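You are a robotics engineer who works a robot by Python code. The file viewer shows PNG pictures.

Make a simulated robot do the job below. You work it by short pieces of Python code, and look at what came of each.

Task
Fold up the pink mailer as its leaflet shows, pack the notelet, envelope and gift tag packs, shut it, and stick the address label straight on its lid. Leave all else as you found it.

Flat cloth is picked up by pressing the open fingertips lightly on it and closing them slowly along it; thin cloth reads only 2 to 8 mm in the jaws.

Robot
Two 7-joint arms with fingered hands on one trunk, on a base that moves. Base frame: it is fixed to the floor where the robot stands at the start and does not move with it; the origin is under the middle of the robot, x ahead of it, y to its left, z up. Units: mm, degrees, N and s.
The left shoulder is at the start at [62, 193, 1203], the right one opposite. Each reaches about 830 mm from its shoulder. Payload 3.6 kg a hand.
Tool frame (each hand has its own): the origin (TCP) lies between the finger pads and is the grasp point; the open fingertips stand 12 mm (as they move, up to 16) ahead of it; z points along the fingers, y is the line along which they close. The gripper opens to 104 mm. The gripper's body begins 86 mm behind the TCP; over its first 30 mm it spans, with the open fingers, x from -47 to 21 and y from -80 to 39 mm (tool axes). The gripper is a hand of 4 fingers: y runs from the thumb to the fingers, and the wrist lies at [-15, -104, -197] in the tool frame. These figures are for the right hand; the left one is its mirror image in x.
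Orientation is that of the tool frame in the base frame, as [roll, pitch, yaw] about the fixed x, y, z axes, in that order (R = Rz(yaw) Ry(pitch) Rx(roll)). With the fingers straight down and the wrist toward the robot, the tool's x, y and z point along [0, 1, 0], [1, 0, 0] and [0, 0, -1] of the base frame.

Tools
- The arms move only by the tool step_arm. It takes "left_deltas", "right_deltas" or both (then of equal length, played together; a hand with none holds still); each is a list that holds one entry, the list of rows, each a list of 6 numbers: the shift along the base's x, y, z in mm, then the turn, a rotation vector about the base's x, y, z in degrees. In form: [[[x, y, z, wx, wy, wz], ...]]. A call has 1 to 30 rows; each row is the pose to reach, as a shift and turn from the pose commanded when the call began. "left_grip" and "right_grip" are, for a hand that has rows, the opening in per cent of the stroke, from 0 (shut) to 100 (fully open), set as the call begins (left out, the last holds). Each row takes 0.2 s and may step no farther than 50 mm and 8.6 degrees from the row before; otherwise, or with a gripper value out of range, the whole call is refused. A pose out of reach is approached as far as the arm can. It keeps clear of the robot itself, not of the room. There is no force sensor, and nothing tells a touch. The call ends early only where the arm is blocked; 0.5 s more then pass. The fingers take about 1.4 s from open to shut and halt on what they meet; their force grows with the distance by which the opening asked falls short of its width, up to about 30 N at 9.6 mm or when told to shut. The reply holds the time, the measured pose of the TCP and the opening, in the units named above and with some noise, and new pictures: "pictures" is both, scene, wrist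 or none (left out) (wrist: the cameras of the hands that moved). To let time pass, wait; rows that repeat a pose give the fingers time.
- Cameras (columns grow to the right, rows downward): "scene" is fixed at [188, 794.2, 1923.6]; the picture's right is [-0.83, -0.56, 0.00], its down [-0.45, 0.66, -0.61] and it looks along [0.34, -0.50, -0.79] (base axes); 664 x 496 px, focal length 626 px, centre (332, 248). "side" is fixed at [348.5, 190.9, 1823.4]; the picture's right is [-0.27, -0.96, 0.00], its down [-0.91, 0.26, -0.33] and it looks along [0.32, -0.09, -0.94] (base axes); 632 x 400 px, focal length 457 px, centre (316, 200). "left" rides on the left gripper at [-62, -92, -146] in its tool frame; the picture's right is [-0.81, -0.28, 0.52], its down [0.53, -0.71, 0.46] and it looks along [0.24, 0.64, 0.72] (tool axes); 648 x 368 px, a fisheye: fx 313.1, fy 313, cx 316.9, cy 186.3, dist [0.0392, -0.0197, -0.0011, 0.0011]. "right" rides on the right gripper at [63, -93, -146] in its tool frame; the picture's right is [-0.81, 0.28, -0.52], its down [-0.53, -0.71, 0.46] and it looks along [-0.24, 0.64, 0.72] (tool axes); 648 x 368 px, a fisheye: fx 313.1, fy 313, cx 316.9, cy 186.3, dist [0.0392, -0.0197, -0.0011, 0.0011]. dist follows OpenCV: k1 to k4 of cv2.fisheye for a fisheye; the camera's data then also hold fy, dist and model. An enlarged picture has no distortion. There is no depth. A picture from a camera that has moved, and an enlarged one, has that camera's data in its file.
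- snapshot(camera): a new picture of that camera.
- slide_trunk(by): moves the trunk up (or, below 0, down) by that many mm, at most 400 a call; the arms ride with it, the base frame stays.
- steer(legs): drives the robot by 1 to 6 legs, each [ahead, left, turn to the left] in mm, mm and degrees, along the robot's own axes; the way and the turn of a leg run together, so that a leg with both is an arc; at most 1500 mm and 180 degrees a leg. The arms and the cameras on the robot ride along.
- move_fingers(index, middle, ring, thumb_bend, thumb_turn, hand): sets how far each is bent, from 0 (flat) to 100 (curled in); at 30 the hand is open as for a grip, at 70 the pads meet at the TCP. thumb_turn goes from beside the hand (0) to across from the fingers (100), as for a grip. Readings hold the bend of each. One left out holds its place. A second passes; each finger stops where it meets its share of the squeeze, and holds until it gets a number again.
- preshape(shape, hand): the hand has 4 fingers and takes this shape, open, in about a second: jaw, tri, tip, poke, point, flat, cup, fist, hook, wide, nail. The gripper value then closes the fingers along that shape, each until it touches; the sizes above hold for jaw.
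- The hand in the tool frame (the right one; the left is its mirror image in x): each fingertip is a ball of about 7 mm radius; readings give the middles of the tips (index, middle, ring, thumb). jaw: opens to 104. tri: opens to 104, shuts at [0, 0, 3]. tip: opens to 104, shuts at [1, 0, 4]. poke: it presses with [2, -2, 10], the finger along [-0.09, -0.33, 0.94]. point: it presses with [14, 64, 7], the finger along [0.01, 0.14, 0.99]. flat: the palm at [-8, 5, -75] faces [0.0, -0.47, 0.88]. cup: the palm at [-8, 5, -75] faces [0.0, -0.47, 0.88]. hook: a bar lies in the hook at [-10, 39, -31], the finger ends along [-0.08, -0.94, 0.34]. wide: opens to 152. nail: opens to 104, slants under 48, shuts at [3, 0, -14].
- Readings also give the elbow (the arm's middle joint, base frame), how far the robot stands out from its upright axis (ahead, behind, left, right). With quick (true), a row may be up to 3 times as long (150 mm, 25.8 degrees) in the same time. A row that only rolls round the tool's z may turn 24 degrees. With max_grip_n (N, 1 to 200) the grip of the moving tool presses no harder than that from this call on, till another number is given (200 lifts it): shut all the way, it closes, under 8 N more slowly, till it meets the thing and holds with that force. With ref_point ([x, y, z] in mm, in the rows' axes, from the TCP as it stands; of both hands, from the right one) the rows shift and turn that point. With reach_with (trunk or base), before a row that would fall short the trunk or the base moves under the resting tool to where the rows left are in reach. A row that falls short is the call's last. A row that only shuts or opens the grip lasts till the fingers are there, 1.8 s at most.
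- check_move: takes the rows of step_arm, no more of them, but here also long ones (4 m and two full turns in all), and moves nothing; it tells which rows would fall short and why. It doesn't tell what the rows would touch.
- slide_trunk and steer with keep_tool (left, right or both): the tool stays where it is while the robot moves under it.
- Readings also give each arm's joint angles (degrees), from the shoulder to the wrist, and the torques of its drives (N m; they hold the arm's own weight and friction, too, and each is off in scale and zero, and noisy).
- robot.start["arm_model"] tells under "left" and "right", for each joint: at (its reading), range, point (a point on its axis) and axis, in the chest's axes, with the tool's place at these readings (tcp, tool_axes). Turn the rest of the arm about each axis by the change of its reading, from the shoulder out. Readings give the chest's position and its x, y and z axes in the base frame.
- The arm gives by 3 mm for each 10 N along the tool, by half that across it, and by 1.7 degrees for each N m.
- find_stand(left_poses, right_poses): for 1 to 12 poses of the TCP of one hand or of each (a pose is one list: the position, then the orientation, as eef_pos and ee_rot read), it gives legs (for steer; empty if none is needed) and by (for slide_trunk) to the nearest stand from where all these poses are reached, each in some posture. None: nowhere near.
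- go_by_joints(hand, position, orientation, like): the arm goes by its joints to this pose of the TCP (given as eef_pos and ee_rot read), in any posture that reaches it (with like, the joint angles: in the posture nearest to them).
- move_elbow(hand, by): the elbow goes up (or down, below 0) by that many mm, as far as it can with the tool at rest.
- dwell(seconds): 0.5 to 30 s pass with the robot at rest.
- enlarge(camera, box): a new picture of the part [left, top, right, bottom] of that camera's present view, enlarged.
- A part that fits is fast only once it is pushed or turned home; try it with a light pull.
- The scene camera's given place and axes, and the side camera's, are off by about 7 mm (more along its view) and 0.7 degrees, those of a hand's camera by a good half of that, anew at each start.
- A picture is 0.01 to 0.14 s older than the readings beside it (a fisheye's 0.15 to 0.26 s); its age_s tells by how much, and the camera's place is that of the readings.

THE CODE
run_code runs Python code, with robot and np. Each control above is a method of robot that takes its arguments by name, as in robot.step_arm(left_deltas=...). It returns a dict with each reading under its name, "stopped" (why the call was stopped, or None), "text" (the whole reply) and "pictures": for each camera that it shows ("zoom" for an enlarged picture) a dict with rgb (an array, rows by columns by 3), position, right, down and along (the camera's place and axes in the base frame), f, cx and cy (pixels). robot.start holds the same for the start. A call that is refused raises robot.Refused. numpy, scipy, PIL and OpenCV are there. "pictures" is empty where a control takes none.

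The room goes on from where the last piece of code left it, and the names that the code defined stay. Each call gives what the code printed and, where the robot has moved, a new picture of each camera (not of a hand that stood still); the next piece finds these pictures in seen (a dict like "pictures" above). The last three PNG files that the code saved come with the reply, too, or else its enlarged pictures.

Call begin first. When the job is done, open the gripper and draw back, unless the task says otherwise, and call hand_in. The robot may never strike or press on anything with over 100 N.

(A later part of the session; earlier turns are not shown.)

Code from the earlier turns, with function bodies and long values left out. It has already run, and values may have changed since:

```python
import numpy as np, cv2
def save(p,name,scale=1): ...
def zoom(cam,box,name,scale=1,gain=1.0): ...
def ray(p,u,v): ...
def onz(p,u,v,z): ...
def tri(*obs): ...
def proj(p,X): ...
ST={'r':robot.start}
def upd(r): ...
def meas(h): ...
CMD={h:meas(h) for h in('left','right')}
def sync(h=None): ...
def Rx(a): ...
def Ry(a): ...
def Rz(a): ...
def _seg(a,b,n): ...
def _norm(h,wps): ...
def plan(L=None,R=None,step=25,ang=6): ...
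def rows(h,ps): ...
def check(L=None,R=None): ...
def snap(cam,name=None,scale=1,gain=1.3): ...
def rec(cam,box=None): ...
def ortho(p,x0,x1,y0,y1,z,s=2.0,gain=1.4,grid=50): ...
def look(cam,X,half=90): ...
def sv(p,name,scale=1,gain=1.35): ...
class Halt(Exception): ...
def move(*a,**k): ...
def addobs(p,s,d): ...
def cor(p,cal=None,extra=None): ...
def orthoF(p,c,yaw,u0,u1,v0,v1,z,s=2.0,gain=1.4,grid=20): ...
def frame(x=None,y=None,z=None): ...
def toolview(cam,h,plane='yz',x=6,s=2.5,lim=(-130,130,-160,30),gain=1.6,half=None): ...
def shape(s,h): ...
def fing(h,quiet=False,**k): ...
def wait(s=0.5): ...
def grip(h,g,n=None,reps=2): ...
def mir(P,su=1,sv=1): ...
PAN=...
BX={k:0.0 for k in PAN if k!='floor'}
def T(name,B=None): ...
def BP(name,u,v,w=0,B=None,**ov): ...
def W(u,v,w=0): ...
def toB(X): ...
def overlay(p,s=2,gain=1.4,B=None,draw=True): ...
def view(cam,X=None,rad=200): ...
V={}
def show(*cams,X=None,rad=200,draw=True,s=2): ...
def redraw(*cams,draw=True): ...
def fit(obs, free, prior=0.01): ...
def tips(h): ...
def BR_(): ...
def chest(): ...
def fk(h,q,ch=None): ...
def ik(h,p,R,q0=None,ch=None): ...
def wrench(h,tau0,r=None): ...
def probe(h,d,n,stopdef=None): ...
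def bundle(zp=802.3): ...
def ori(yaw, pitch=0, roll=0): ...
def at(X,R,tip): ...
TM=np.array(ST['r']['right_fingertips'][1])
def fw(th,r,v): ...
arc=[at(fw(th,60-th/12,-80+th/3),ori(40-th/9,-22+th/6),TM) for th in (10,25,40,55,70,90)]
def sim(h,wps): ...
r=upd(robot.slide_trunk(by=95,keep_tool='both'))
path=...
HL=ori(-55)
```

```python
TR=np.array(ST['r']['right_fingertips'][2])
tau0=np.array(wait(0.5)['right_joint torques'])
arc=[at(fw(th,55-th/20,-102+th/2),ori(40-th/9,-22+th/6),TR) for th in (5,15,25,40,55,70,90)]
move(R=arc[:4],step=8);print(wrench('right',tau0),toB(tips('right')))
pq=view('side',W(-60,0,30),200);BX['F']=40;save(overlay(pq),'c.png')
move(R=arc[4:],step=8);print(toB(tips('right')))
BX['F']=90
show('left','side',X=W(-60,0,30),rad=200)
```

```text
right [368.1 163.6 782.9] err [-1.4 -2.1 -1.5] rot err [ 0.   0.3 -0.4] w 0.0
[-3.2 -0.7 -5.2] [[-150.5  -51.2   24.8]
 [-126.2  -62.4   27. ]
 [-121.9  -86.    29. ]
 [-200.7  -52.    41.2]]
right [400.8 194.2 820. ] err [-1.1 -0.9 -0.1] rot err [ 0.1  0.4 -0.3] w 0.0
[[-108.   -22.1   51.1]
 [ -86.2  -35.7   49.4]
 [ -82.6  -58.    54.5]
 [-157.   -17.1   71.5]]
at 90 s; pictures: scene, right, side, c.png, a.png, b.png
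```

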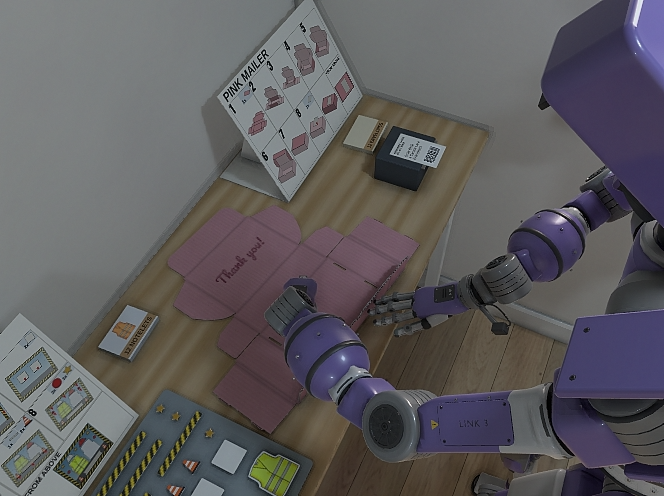

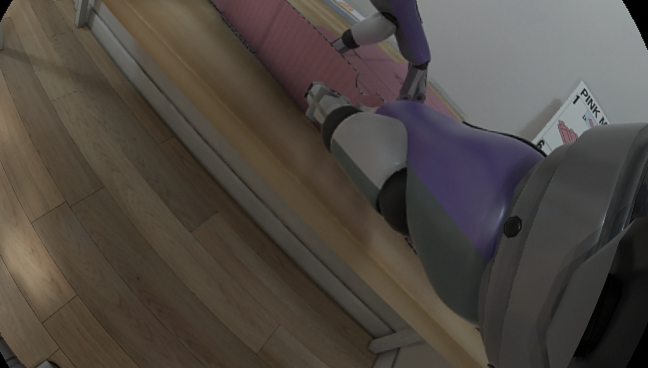

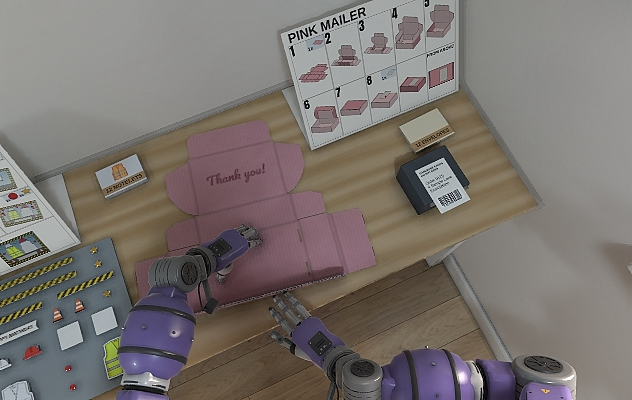

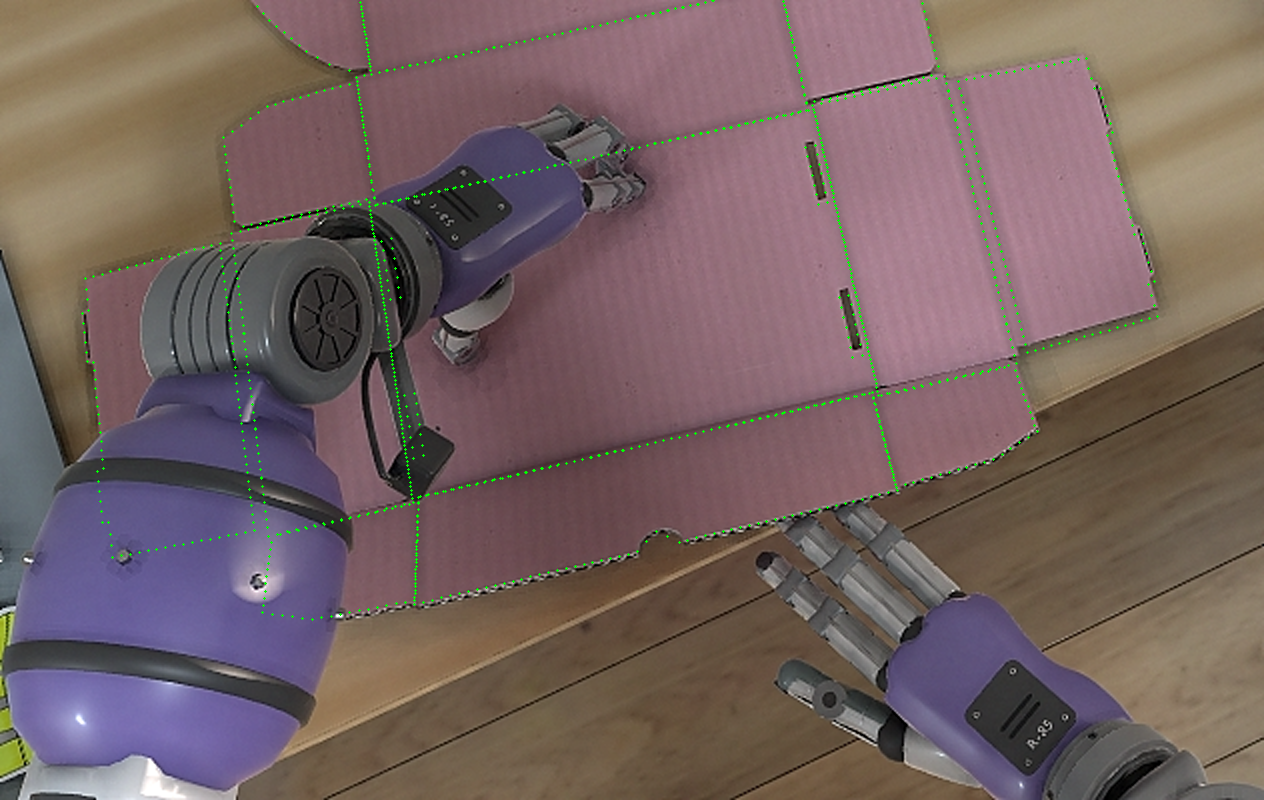

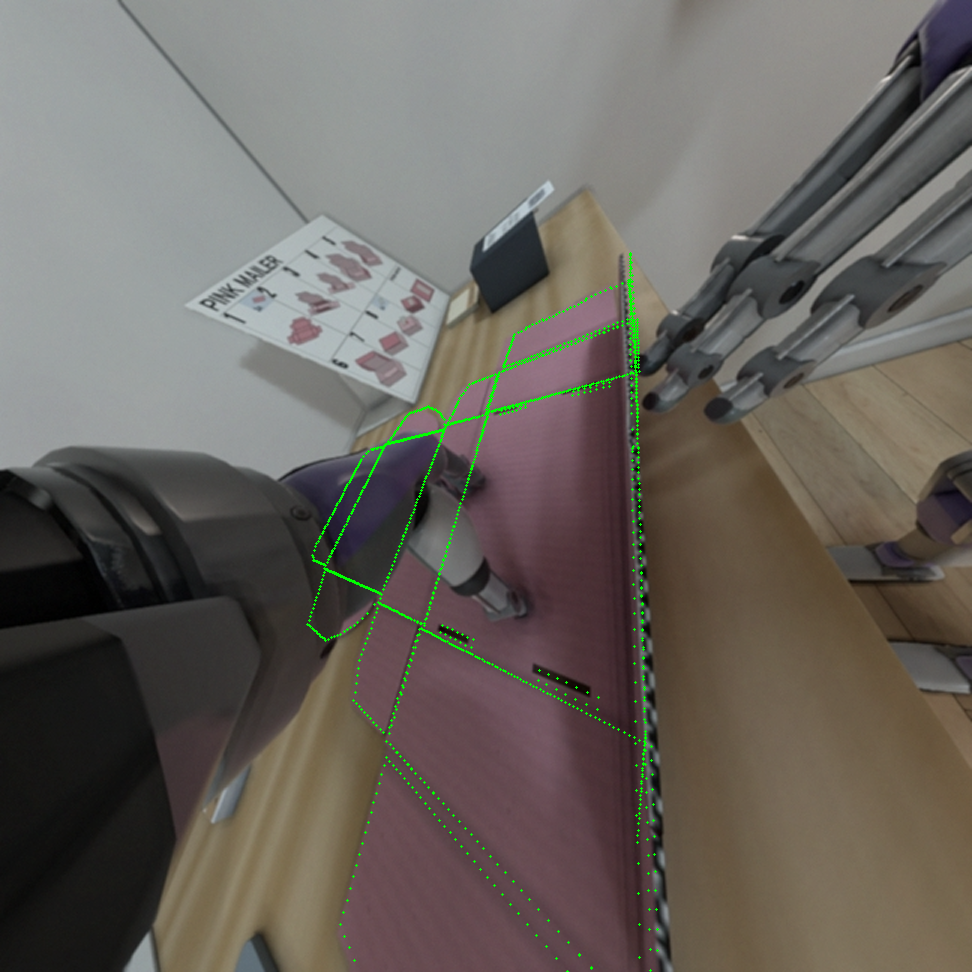

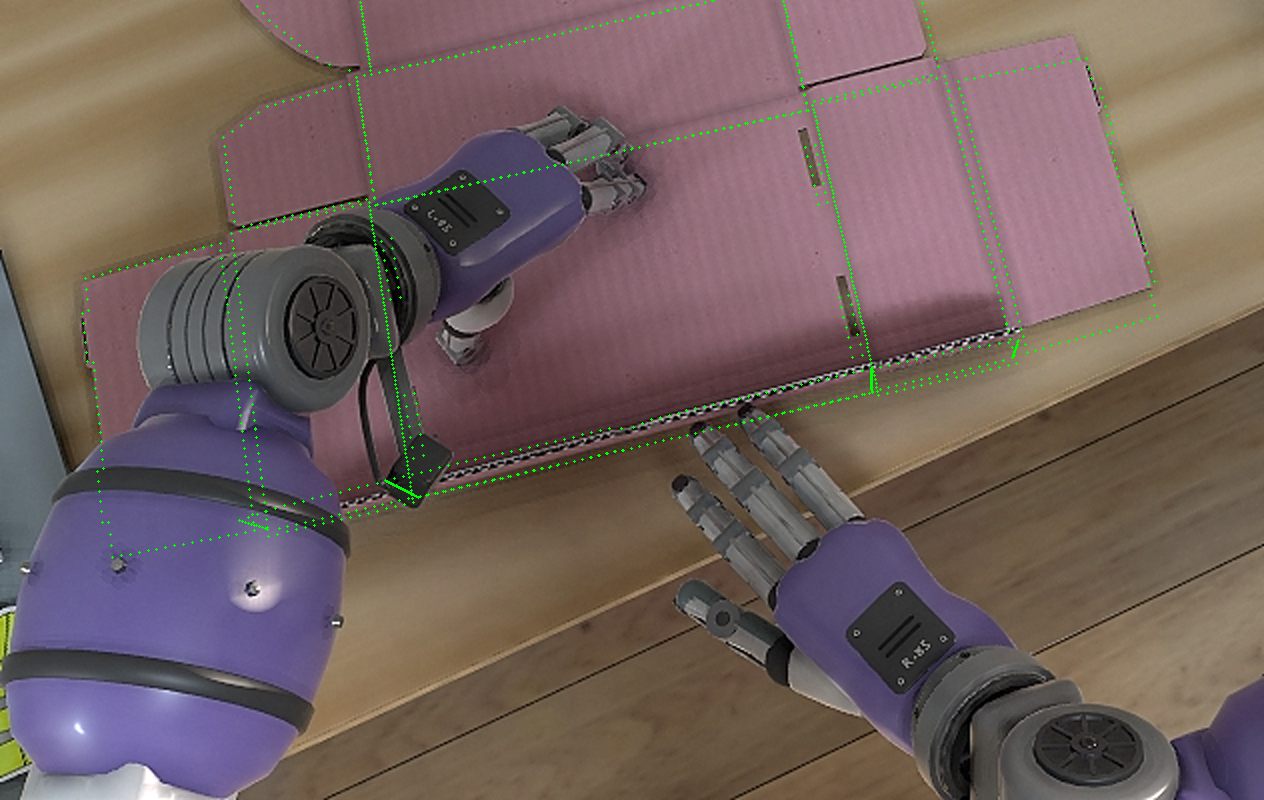

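```python
fit([('side','floor',40.7,-112,809,157),('side','floor',-40.7,-112,847,306),('side','floor',71,-265.5,1073,37),('side','floor',-71,-265.5,1151,286),('side','floor',71,265.5,82,281),('side','floor',149,107,358,68),('side','F',-147.5,-115,868,366)],['x','y','yaw','F'])
move(R=[at(W(-110,-58,48),None or CMD['right'][1],TR),at(W(-175,-70,45),CMD['right'][1],TR)],step=8)
wait(1)
show('left','side',X=W(-60,0,30),rad=200)
```

```text
{'x': 592.8, 'y': 262.9, 'yaw': -1.3, 'F': 83.0} res [-1.  0. -1.  1. -0. -2. -0.  3. -3.  0.  1. -1.  4. -1.]
right [318.3 182.7 816. ] err [-0.9 -0.1  1.4] rot err [0.  0.1 0. ] w 0.0
at 97 s; pictures: scene, right, left, side, a.png, b.png
```

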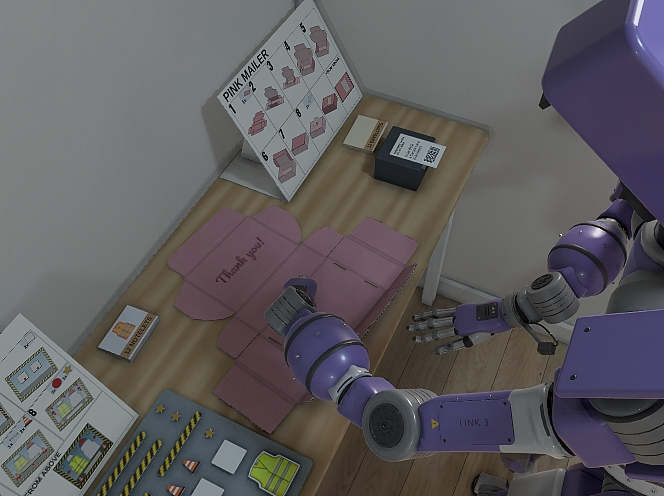

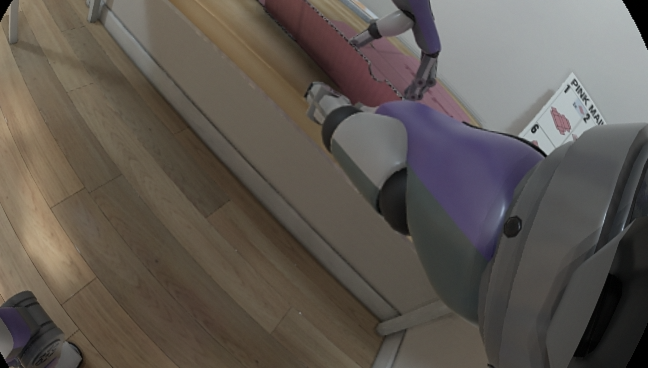

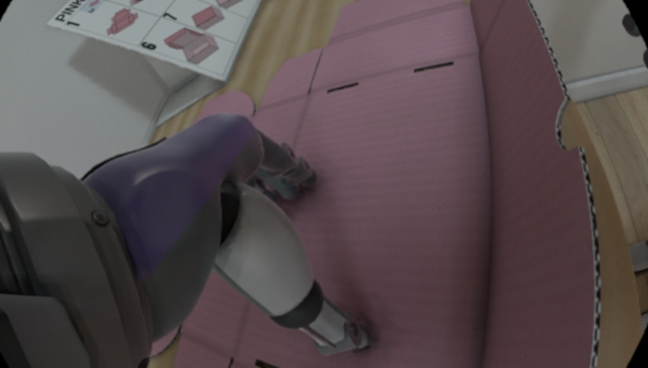

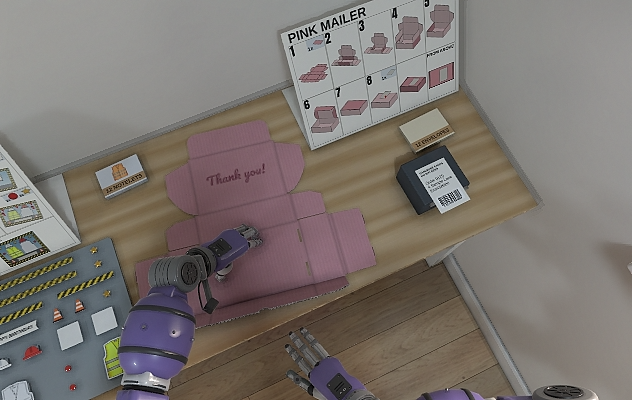

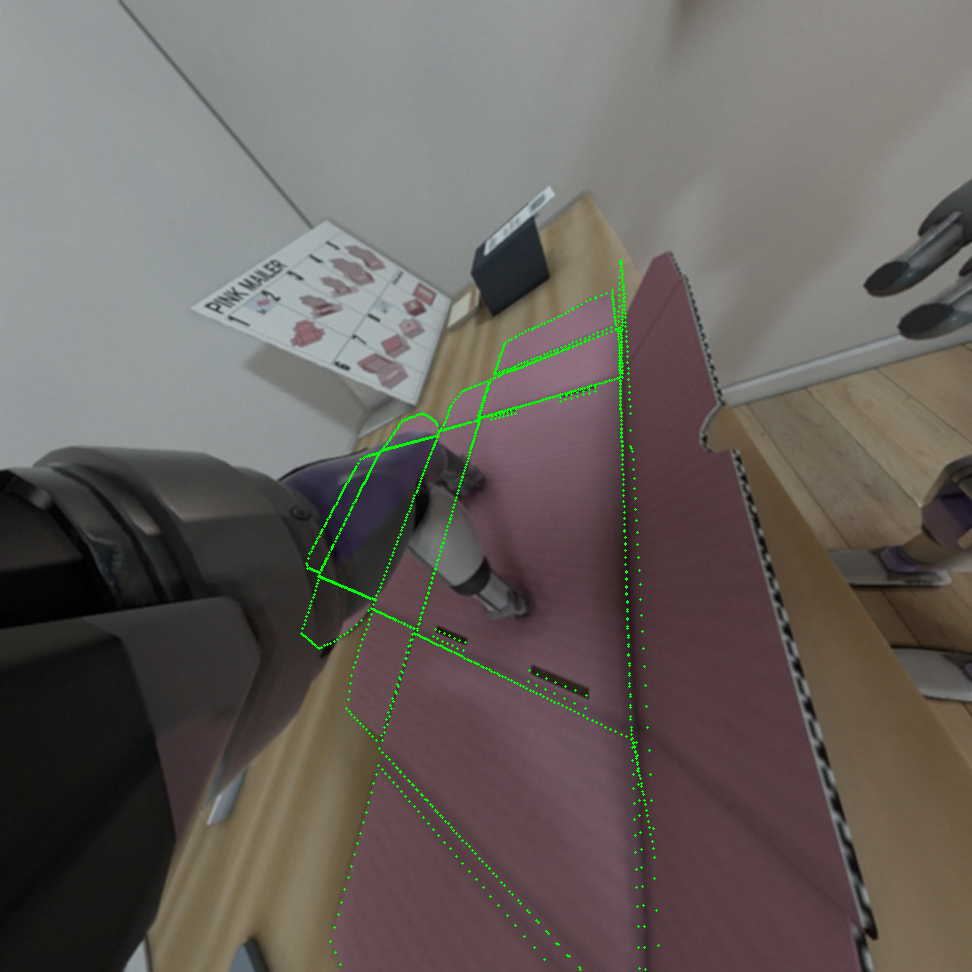

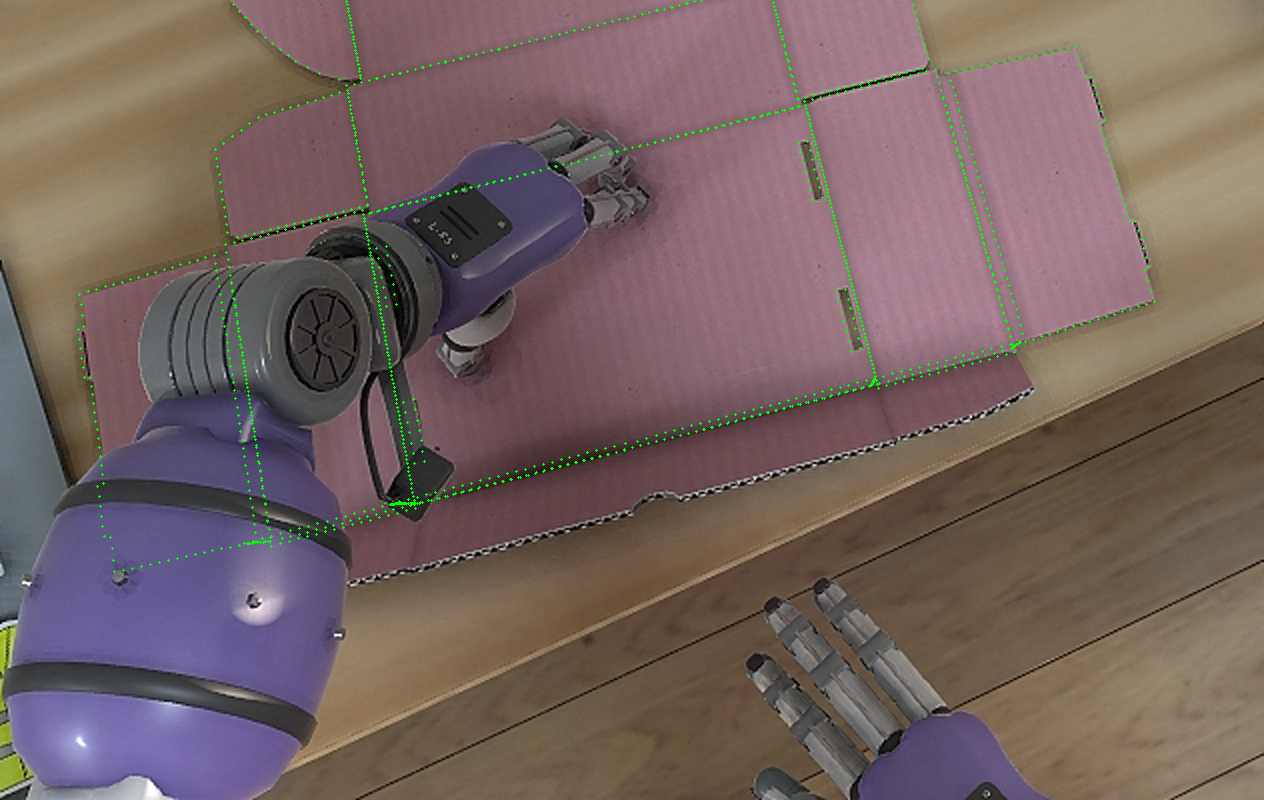

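```python
fit([('side','F',-147.5,-115,892,443),('side','F',-130,-187.5,1033,390)],['F'])
e1=onz(cor(V['side']),1264/2,323/2,800);e2=onz(cor(V['side']),290/2,772/2,800)
TY=np.degrees(np.arctan2(e1[0]-e2[0],e2[1]-e1[1]));print(e1,e2,TY)
def TW(a,b,z=0): return Rz(TY).apply([a,b,z])
def toT(X): return Rz(-TY).apply(X)
AE=toT(e1)[0];print('edge a',AE,'box',toT(W(0,0)),'mat',toT(onz(cor(V['side']),35/2,390/2,805)))
def rigid(h,newx,newy,newyaw):
    p,Rm=CMD[h];d=Rz(newyaw-BX['yaw']);c=np.array([BX['x'],BX['y'],0]);return (d.apply(p-c)+[newx,newy,0],d*Rm)
tg=TW(AE+50,140)
move(R=[at(W(-150,-150,130),ori(30,-15),TR)],step=25)
wp=rigid('left',tg[0],tg[1],TY)
move(L=[(CMD['left'][0]+[0,0,-2],None),(wp[0]+[0,0,-2],wp[1])],step=6,ang=1)
BX.update(x=tg[0],y=tg[1],yaw=TY)
show('side',X=W(40,0,0),rad=270)
```

```text
{'F': 57.6} res [-1.  0. -1.  0.]
[490.5 -51.5 800. ] [414.  464.3 800. ] 8.431562381636324
edge a 477.6206827022457 box [624.9 173.2 801.5] mat [700.8 456.4 805. ]
right [348.9 101.6 886.6] err [ 1.4 -0.5 -0.3] rot err [0.  0.1 0. ] w 0.0
left [516.1 248.6 811.6] err [ 3.8 -2.3  6.1] rot err [-0.5 -1.2 -0.1] w 99.0
at 105 s; pictures: scene, right, left, side, a.png
```

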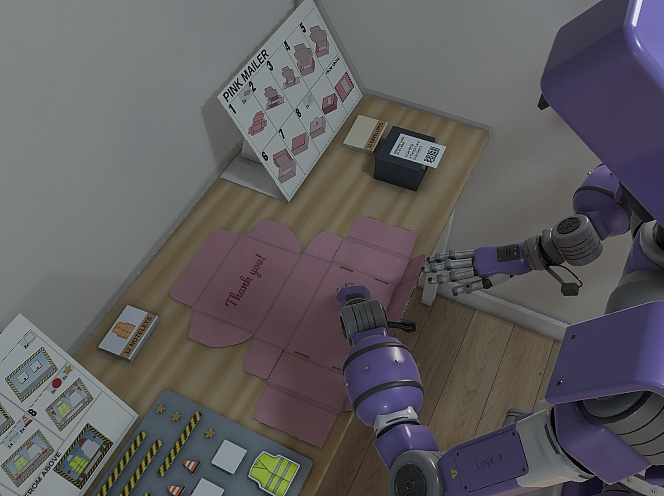

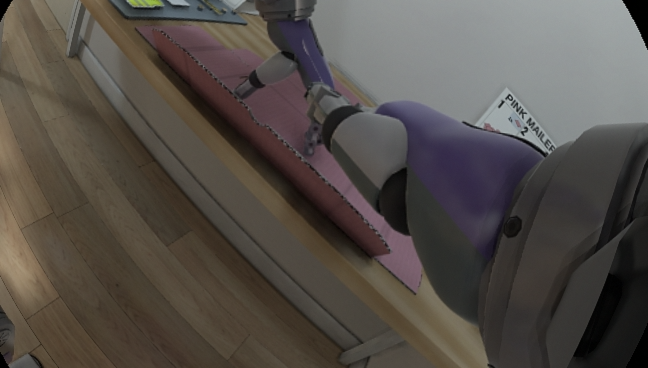

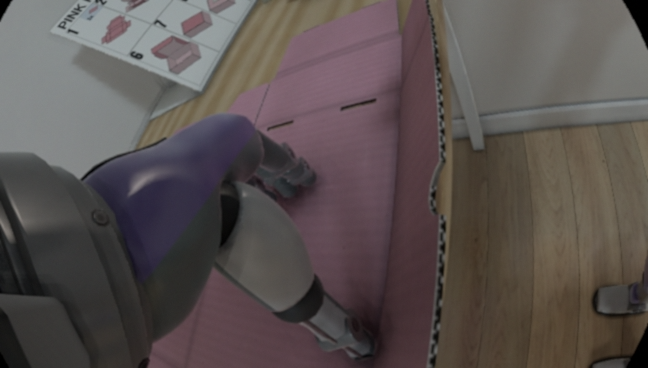

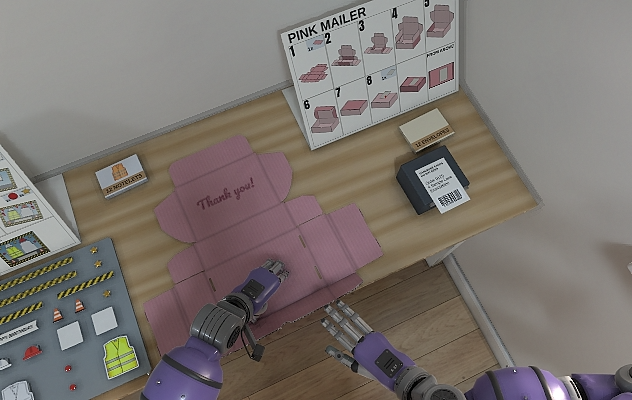

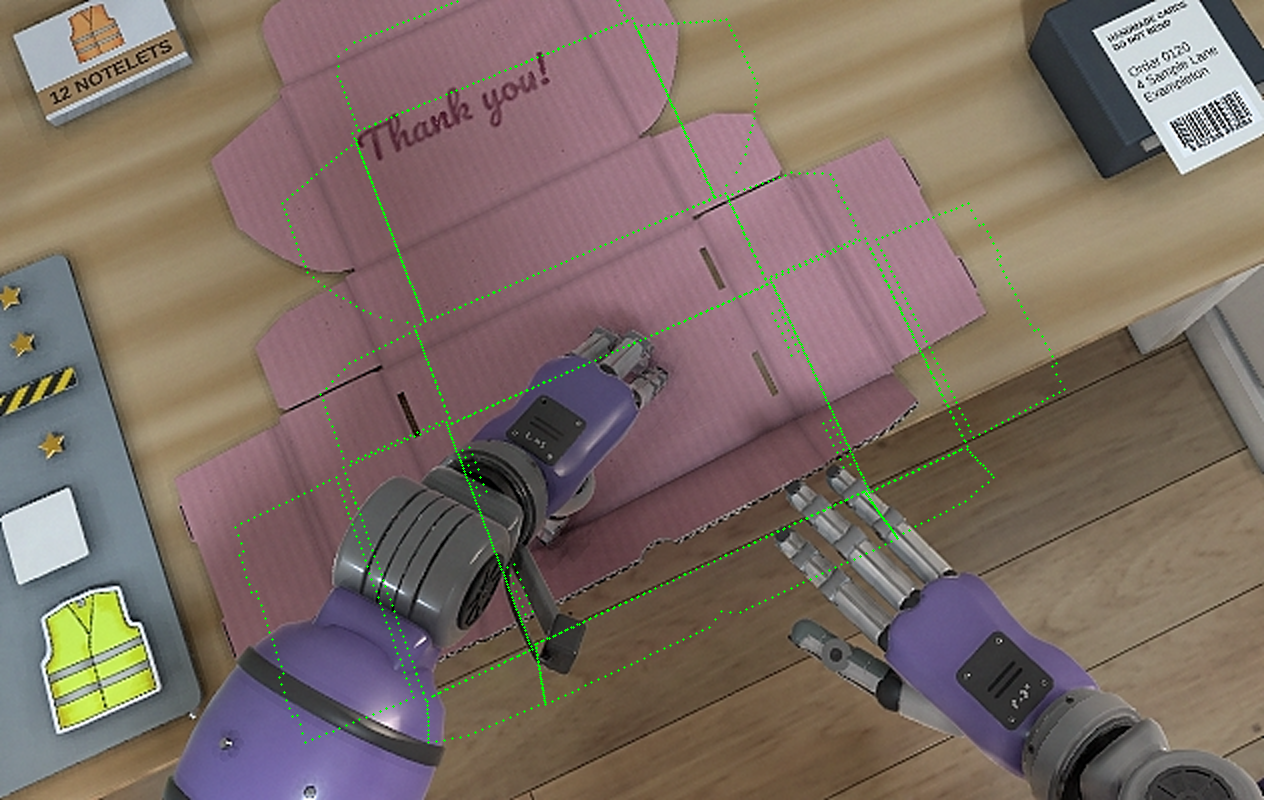

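```python
def classes(p):
    if 'pk' in p: return p['pk'],p['wd']
    im=cv2.GaussianBlur(p['rgb'],(0,0),0.8).astype(np.float32)+1e-3;s=im.sum(2);r,g,b=[im[...,i]/s for i in range(3)]
    pk=(r-g>0.055)&(b-g>-0.012)&(r-b>0.02)&(s>60)
    wd=(g-b>0.035)&(r-g>0.015)&(s>60)
    p['pk'],p['wd']=pk,wd;return pk,wd
def clipnear(C):
    out=[]
    for a,b in zip(C,np.roll(C,-1,0)):
        if a[2]>5: out.append(a)
        if (a[2]>5)!=(b[2]>5): out.append(a+(b-a)*(5-a[2])/(b[2]-a[2]))
    return np.array(out)
_P3={k:np.array([(u,v,0) for u,v in PAN[k][3]],float) for k in PAN}
def allT(B):
    out={}
    for k,(par,pt,o,_) in PAN.items():
        if par is None: out[k]=T(k,B);continue
        Rp,tp=out[par];a=np.radians(B[k]);ax=np.array([o[1],-o[0],0.]);K=np.array([[0,0,ax[1]],[0,0,-ax[0]],[-ax[1],ax[0],0]])
        Rl=np.eye(3)+np.sin(a)*K+(1-np.cos(a))*K@K;q=np.array([pt[0],pt[1],0.]);out[k]=(Rp@Rl,tp+Rp@(q-Rl@q))
    return out
def sil(q,TT):
    m=np.zeros(q['rgb'].shape[:2],np.uint8);A=np.stack([q['right'],q['down'],q['along']],1)
    for k,(Rm,t) in TT.items():
        C=(_P3[k]@Rm.T+t-q['position'])@A
        if C[:,2].min()<5: C=clipnear(C)
        if len(C)<3: continue
        uv=np.clip(C[:,:2]/C[:,2:]*q['f']+[q['cx']-.5,q['cy']-.5],-3e4,3e4)
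        cv2.fillPoly(m,[np.round(uv*16).astype(np.int32)],1,cv2.LINE_8,4)
    return m.view(bool)
def auto(free,cams=('side','scene'),d0=8):
    D=[(cor(V[c]),)+classes(V[c]) for c in cams]
    def cost(B):
        TT=allT(B);c=0
        for q,pk,wd in D:
            m=sil(q,TT);c+=np.count_nonzero(m&wd)+np.count_nonzero(pk&~m)
        return c
    B=dict(BX);best=cost(B);d=d0;rng=np.random.default_rng(0)
    sc=np.array([1 if k in('x','y','z') else 0.4 if k in('yaw','pitch','roll') else 1.5 for k in free])
    while d>0.2:
        imp=False
        dirs=list(np.eye(len(free)))+[rng.normal(size=len(free))*(rng.random(len(free))<0.5)*0.7 for _ in range(2*len(free))]
        for e in dirs:
            for s in(1,-1):
                B2=dict(B,**{k:B[k]+s*d*e[i]*sc[i] for i,k in enumerate(free)});c=cost(B2)
                if c<best: B,best,imp=B2,c,True;break
        if not imp: d/=2
    BX.update({k:float(B[k]) for k in free});print('auto',{k:round(BX[k],1) for k in free},best,'T',toT(W(0,0))[:2])
def track(free,cams=('side','scene'),X=None,rad=250,out=None,d0=8):
    for c in cams: V[c]=view(c,X,rad)
    auto(['x','y','yaw']+list(free),cams,d0)
    redraw(*(cams if out is None else out))
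move(L=[(CMD['left'][0]+[8,0,25],None),(CMD['left'][0]+[0,60,130],None)],step=20)
track(['F'],X=W(80,20,0),rad=300,d0=30)
```

```text
left [511.2 308.7 935.5] err [-1.1 -2.2  0. ] rot err [ 0.1 -0.3  0.1] w 97.7
auto {'x': 553.0, 'y': 248.8, 'yaw': 11.1, 'F': 53.6} 910 T [583.6 165. ]
at 109 s; pictures: scene, left, side, a.png, b.png
```

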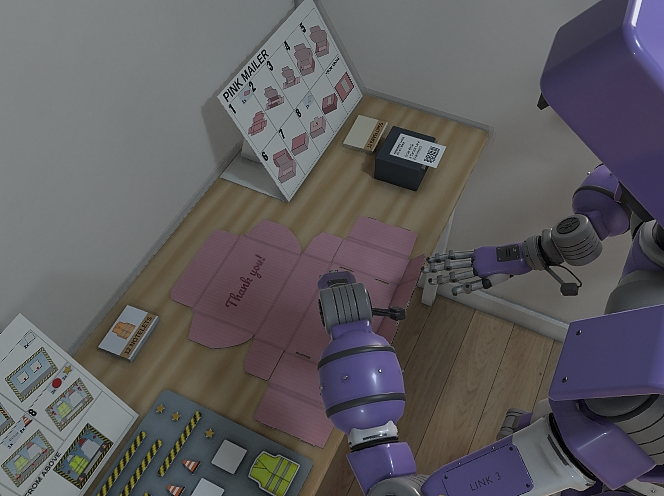

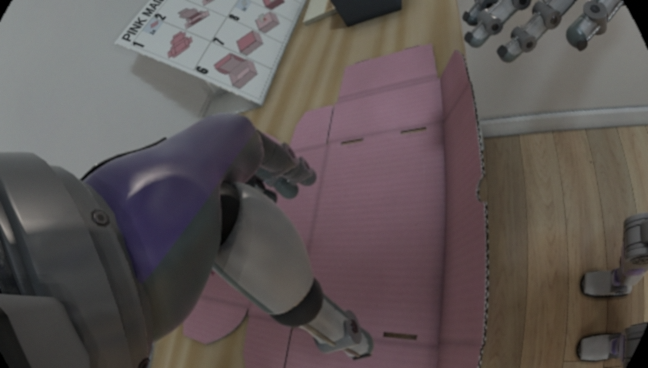

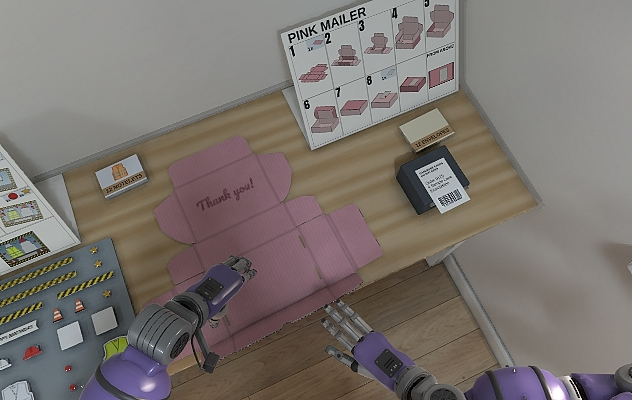

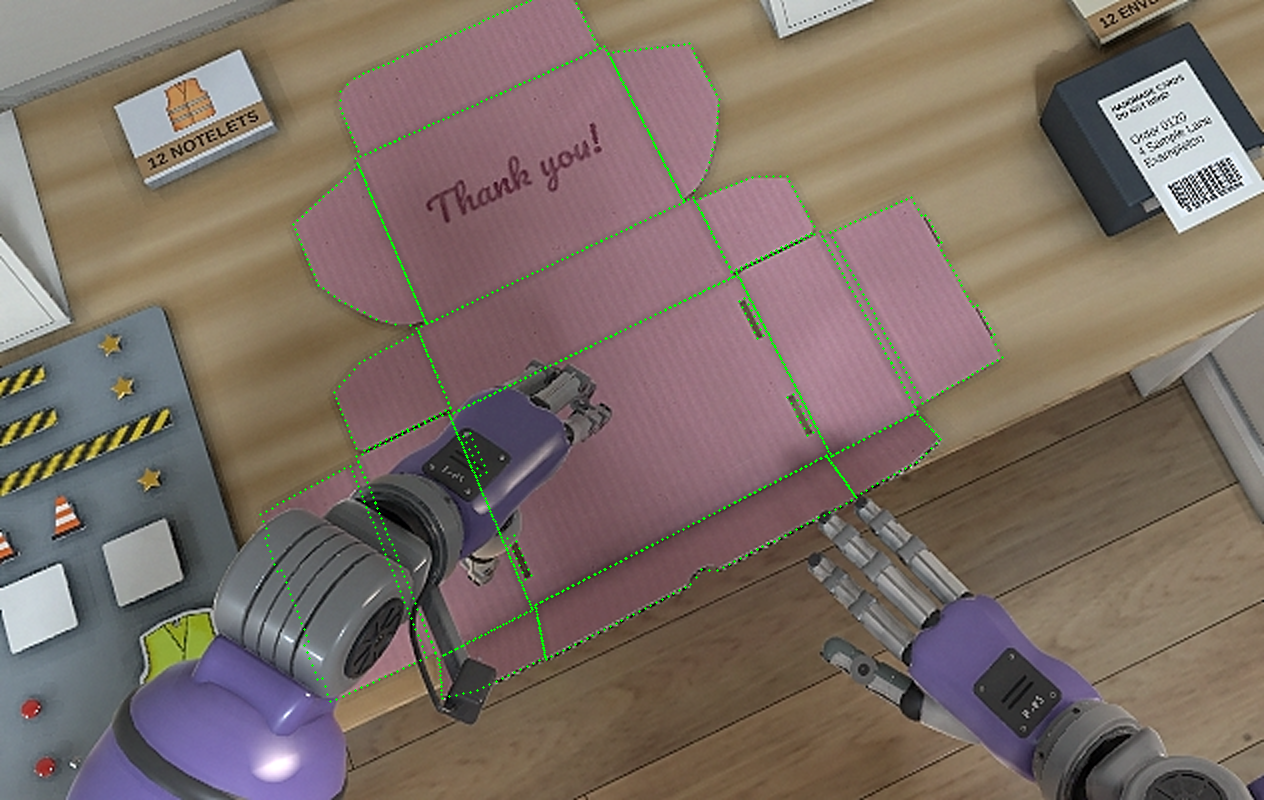

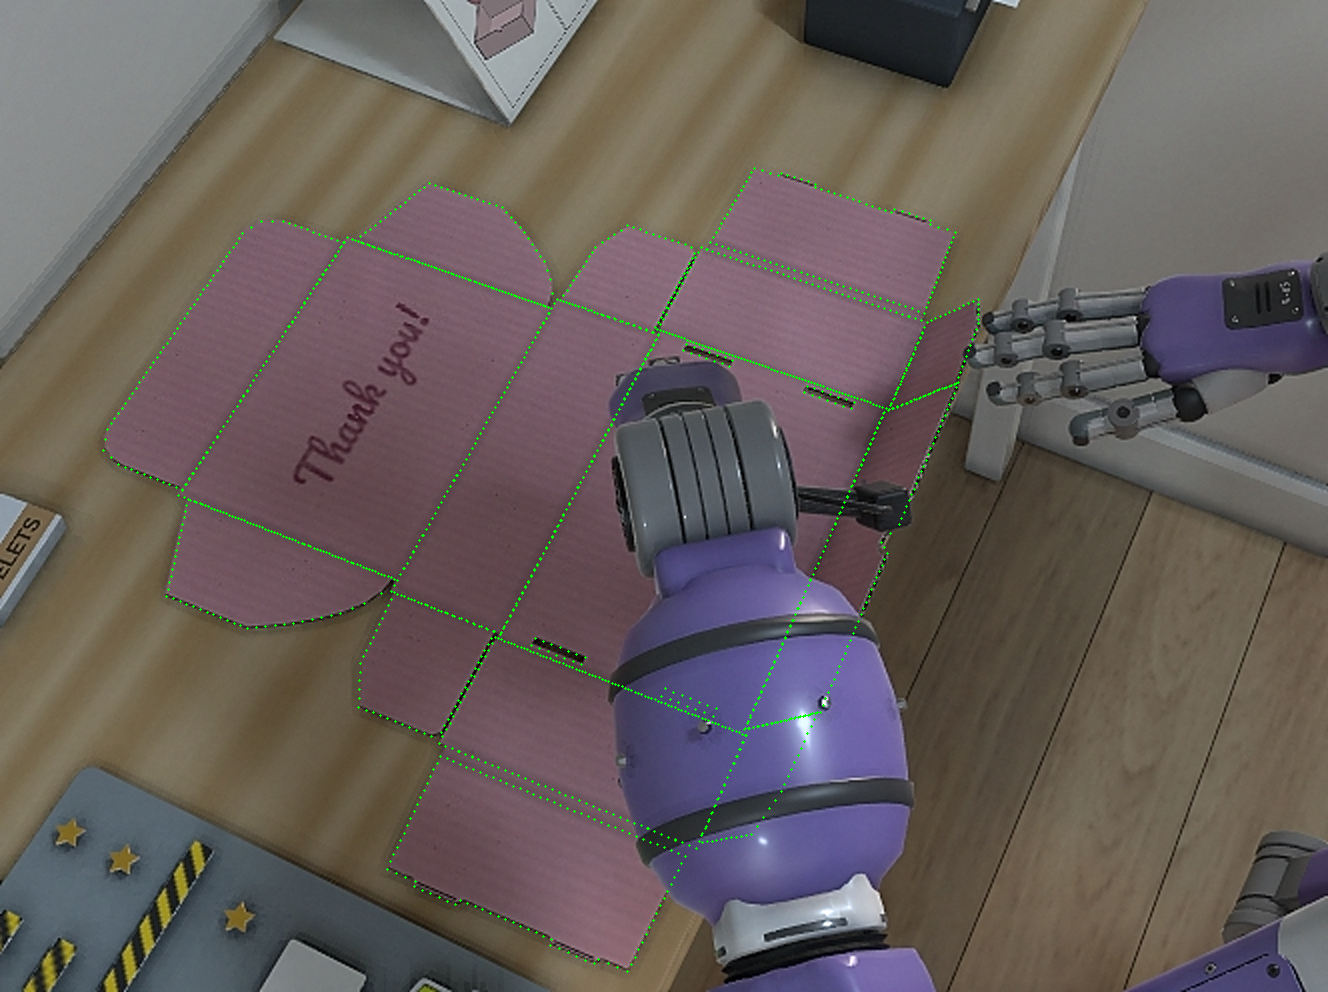

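```python
shape('wide','left');r=wait(0.7);print(r['left_fingertips'],r['left_bend'])
TW_=np.array(r['left_fingertips'])
HL=ori(-70)
print(HL.apply(TW_))
move(L=[(W(20,0,60),HL)],step=20)
save(toolview('scene','left',x=0),'c.png')
```

```text
wide [15.0, 17.0, 16.0, 0.0, 88.0] [[-5.8, 81.7, -13.8], [11.5, 81.7, -12.4], [27.9, 79.7, -13.1], [-1.3, -83.1, -13.6]] 127.2
[[-5.8, 81.7, -13.8], [10.6, 82.9, -13.9], [27.7, 84.1, -16.7], [-0.4, -84.2, -14.8]] [14.0, 16.0, 13.0, 0.0, 100.0]
[[ 37.3 -72.9  13.8]
 [ 51.9 -65.5  13.9]
 [ 67.2 -57.7  16.7]
 [-43.9  71.9  14.8]]
left [571.6 250.6 863.1] err [-1.1 -2.1  1.6] rot err [0.3 0.1 0.1] w 151.4
at 115 s; pictures: scene, left, side, c.png
```

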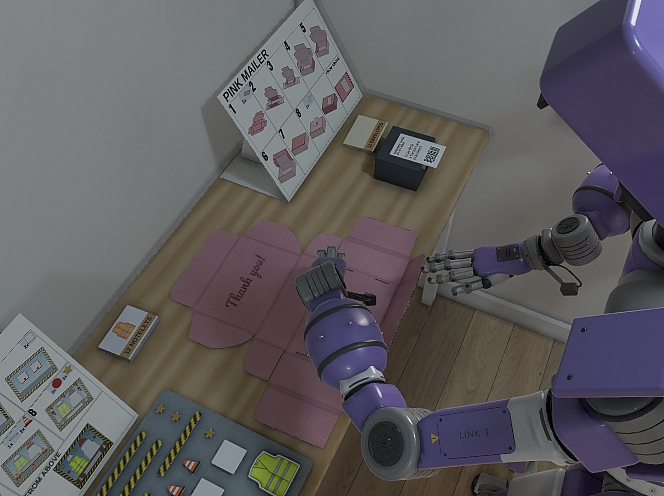

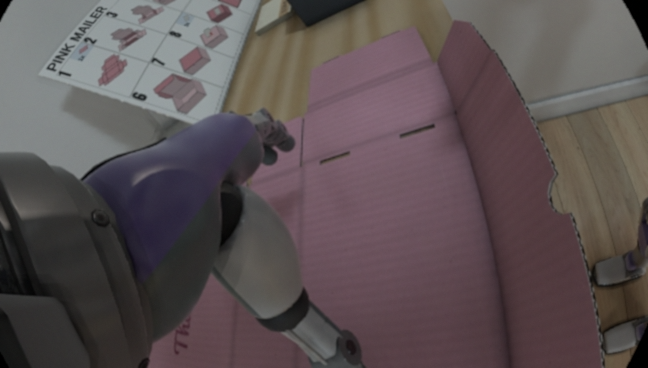

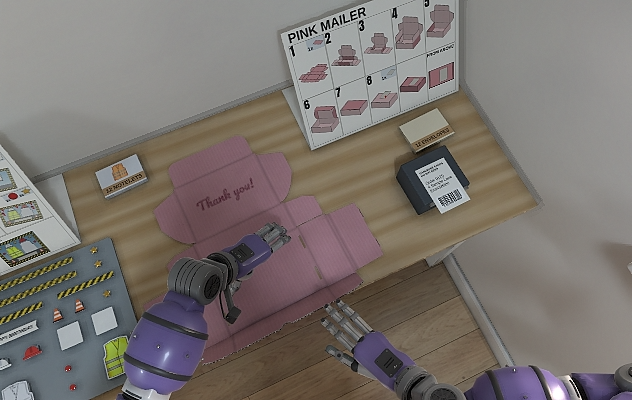

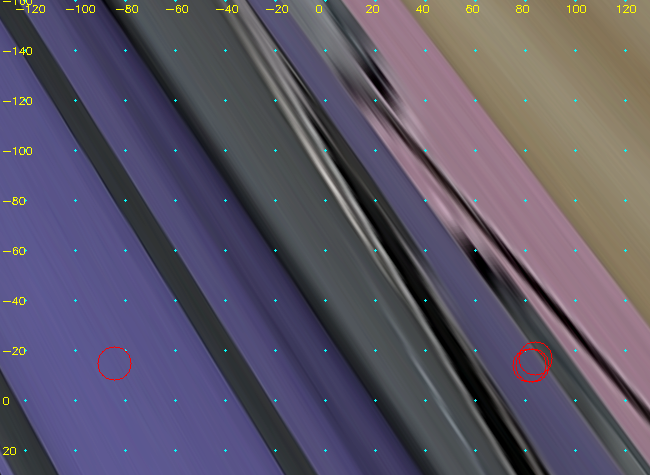

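```python
move(L=[(W(20,0,2),HL)],step=15)
probe('left',np.array([0,0,-3.]),5)
tg=TW(AE+50,140)
wp=rigid('left',tg[0],tg[1],TY)
move(L=[wp],step=5,ang=1)
BX.update(x=tg[0],y=tg[1],yaw=TY)
track([],X=W(80,0,0),rad=300,d0=16,out=['side'])
```

```text
left [574.4 251.3 802.8] err [ 1.7 -1.4 -0.7] rot err [0.2 0.  0.1] w 151.4
cmd [572.7 252.7 800.5] err [ 0.1 -2.4  0.3] F [-0.7  1.   0.5] tipz [814.3 814.4 817.3 815.9] def [0. 0. 0. 0.]
cmd [572.7 252.7 797.5] err [-0.6 -1.1  0. ] F [-2.1  2.2  2.2] tipz [811.  811.1 814.  812.6] def [0. 0. 0. 0.]
cmd [572.7 252.7 794.5] err [ 0.2 -1.1  2.4] F [0.3 0.5 1.8] tipz [810.8 810.6 813.8 811.6] def [0.  0.6 0.  0. ]
cmd [572.7 252.7 791.5] err [ 0.4 -2.4  3.2] F [-0.6  1.5  5.2] tipz [809.2 809.  812.3 809.3] def [0.  1.5 0.  1.4]
cmd [572.7 252.7 788.5] err [ 1.  -0.6  6. ] F [-1.7  2.   9.6] tipz [809.7 810.  812.9 808.4] def [0.  1.1 0.  0.8]
left [525.9 216.7 795.4] err [ 4.7 -2.1  6.9] rot err [-0.8 -0.9  0.8] w 151.7
auto {'x': 547.6, 'y': 244.1, 'yaw': 11.6} 1035 T [577.4 161.1]
at 122 s; pictures: scene, left, side, a.png
```

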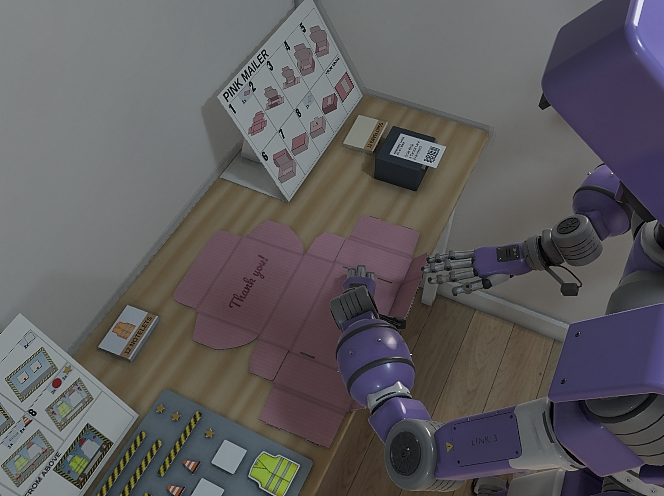

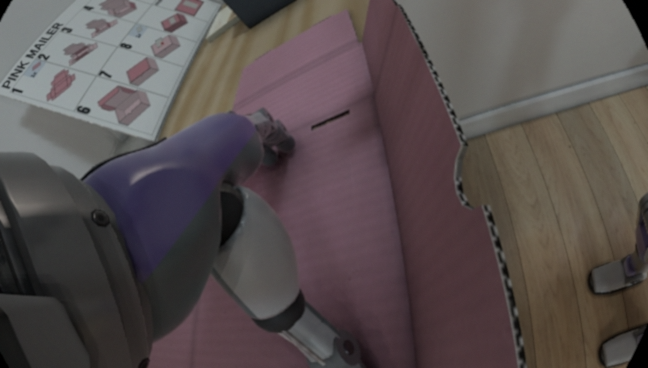

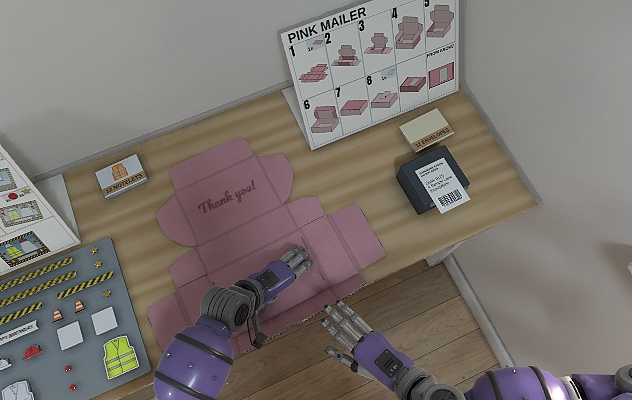

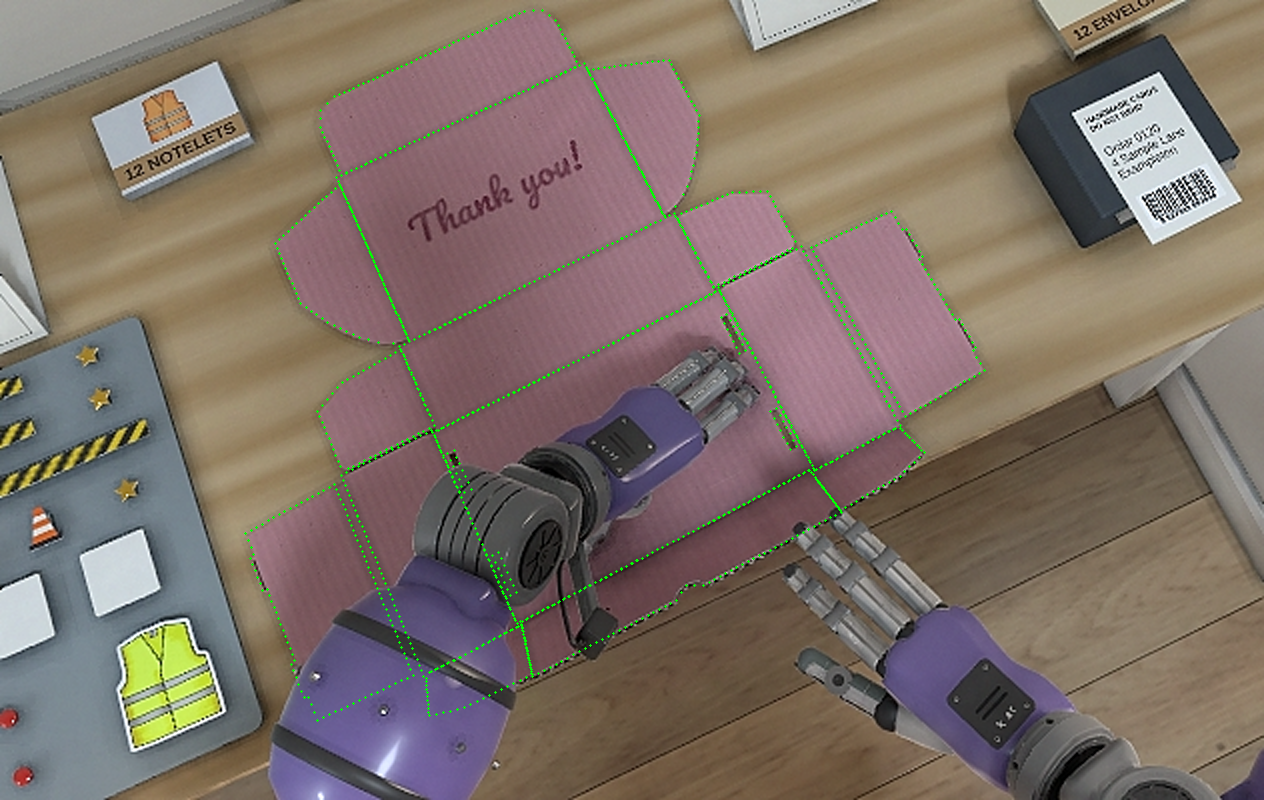

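```python
move(L=[(CMD['left'][0]+[5,0,30],None),(W(10,190,170),ori(-60))],step=25)
shape('jaw','right');grip('right',50,8)
track(['F'],X=W(40,0,0),rad=280,d0=4,out=[])
Rg=ori(0,-(90-BX['F']))
pg=BP('F',-76-48,-35,0)
pre=pg-Rg.apply([0,0,60])
check(R=[(pre+[0,0,30],Rg),(pre,Rg),(pg,Rg)])
move(R=[(pre+[0,0,30],Rg),(pre,Rg),(pg,Rg)],step=15)
show('right','scene',X=pg,rad=120)
```

```text
left [517.8 430.2 970.9] err [-1.3 -2.  -0.6] rot err [-0.  -0.3 -0. ] w 151.7
jaw [29.0, 29.0, 24.0, 32.0, 90.0] [[6.4, 60.8, 1.4], [-11.2, 60.9, 3.9], [-27.4, 66.5, -3.1], [7.9, -51.4, 4.6]] 99.7
right w 52.1 [50.0, 50.0, 50.0, 50.0, 100.0] [[6.0, 33.4, 4.5], [-10.5, 33.6, 4.3], [-28.3, 32.7, -0.2], [-0.3, -34.1, 2.4]] 
auto {'x': 547.5, 'y': 243.7, 'yaw': 11.7, 'F': 53.6} 616 T [577.3 160.8]
every row is in reach
right fingertips at the last pose, as now bent (base frame): [[479.0, 200.0, 857.0], [483.0, 183.0, 857.0], [484.0, 166.0, 861.0], [427.0, 183.0, 818.0]]
right [454.5 188.7 839.8] err [ 2.3  0.4 -0.3] rot err [0.1 0.  0.1] w 52.1
at 132 s; pictures: scene, right, left, side, a.png, b.png
```

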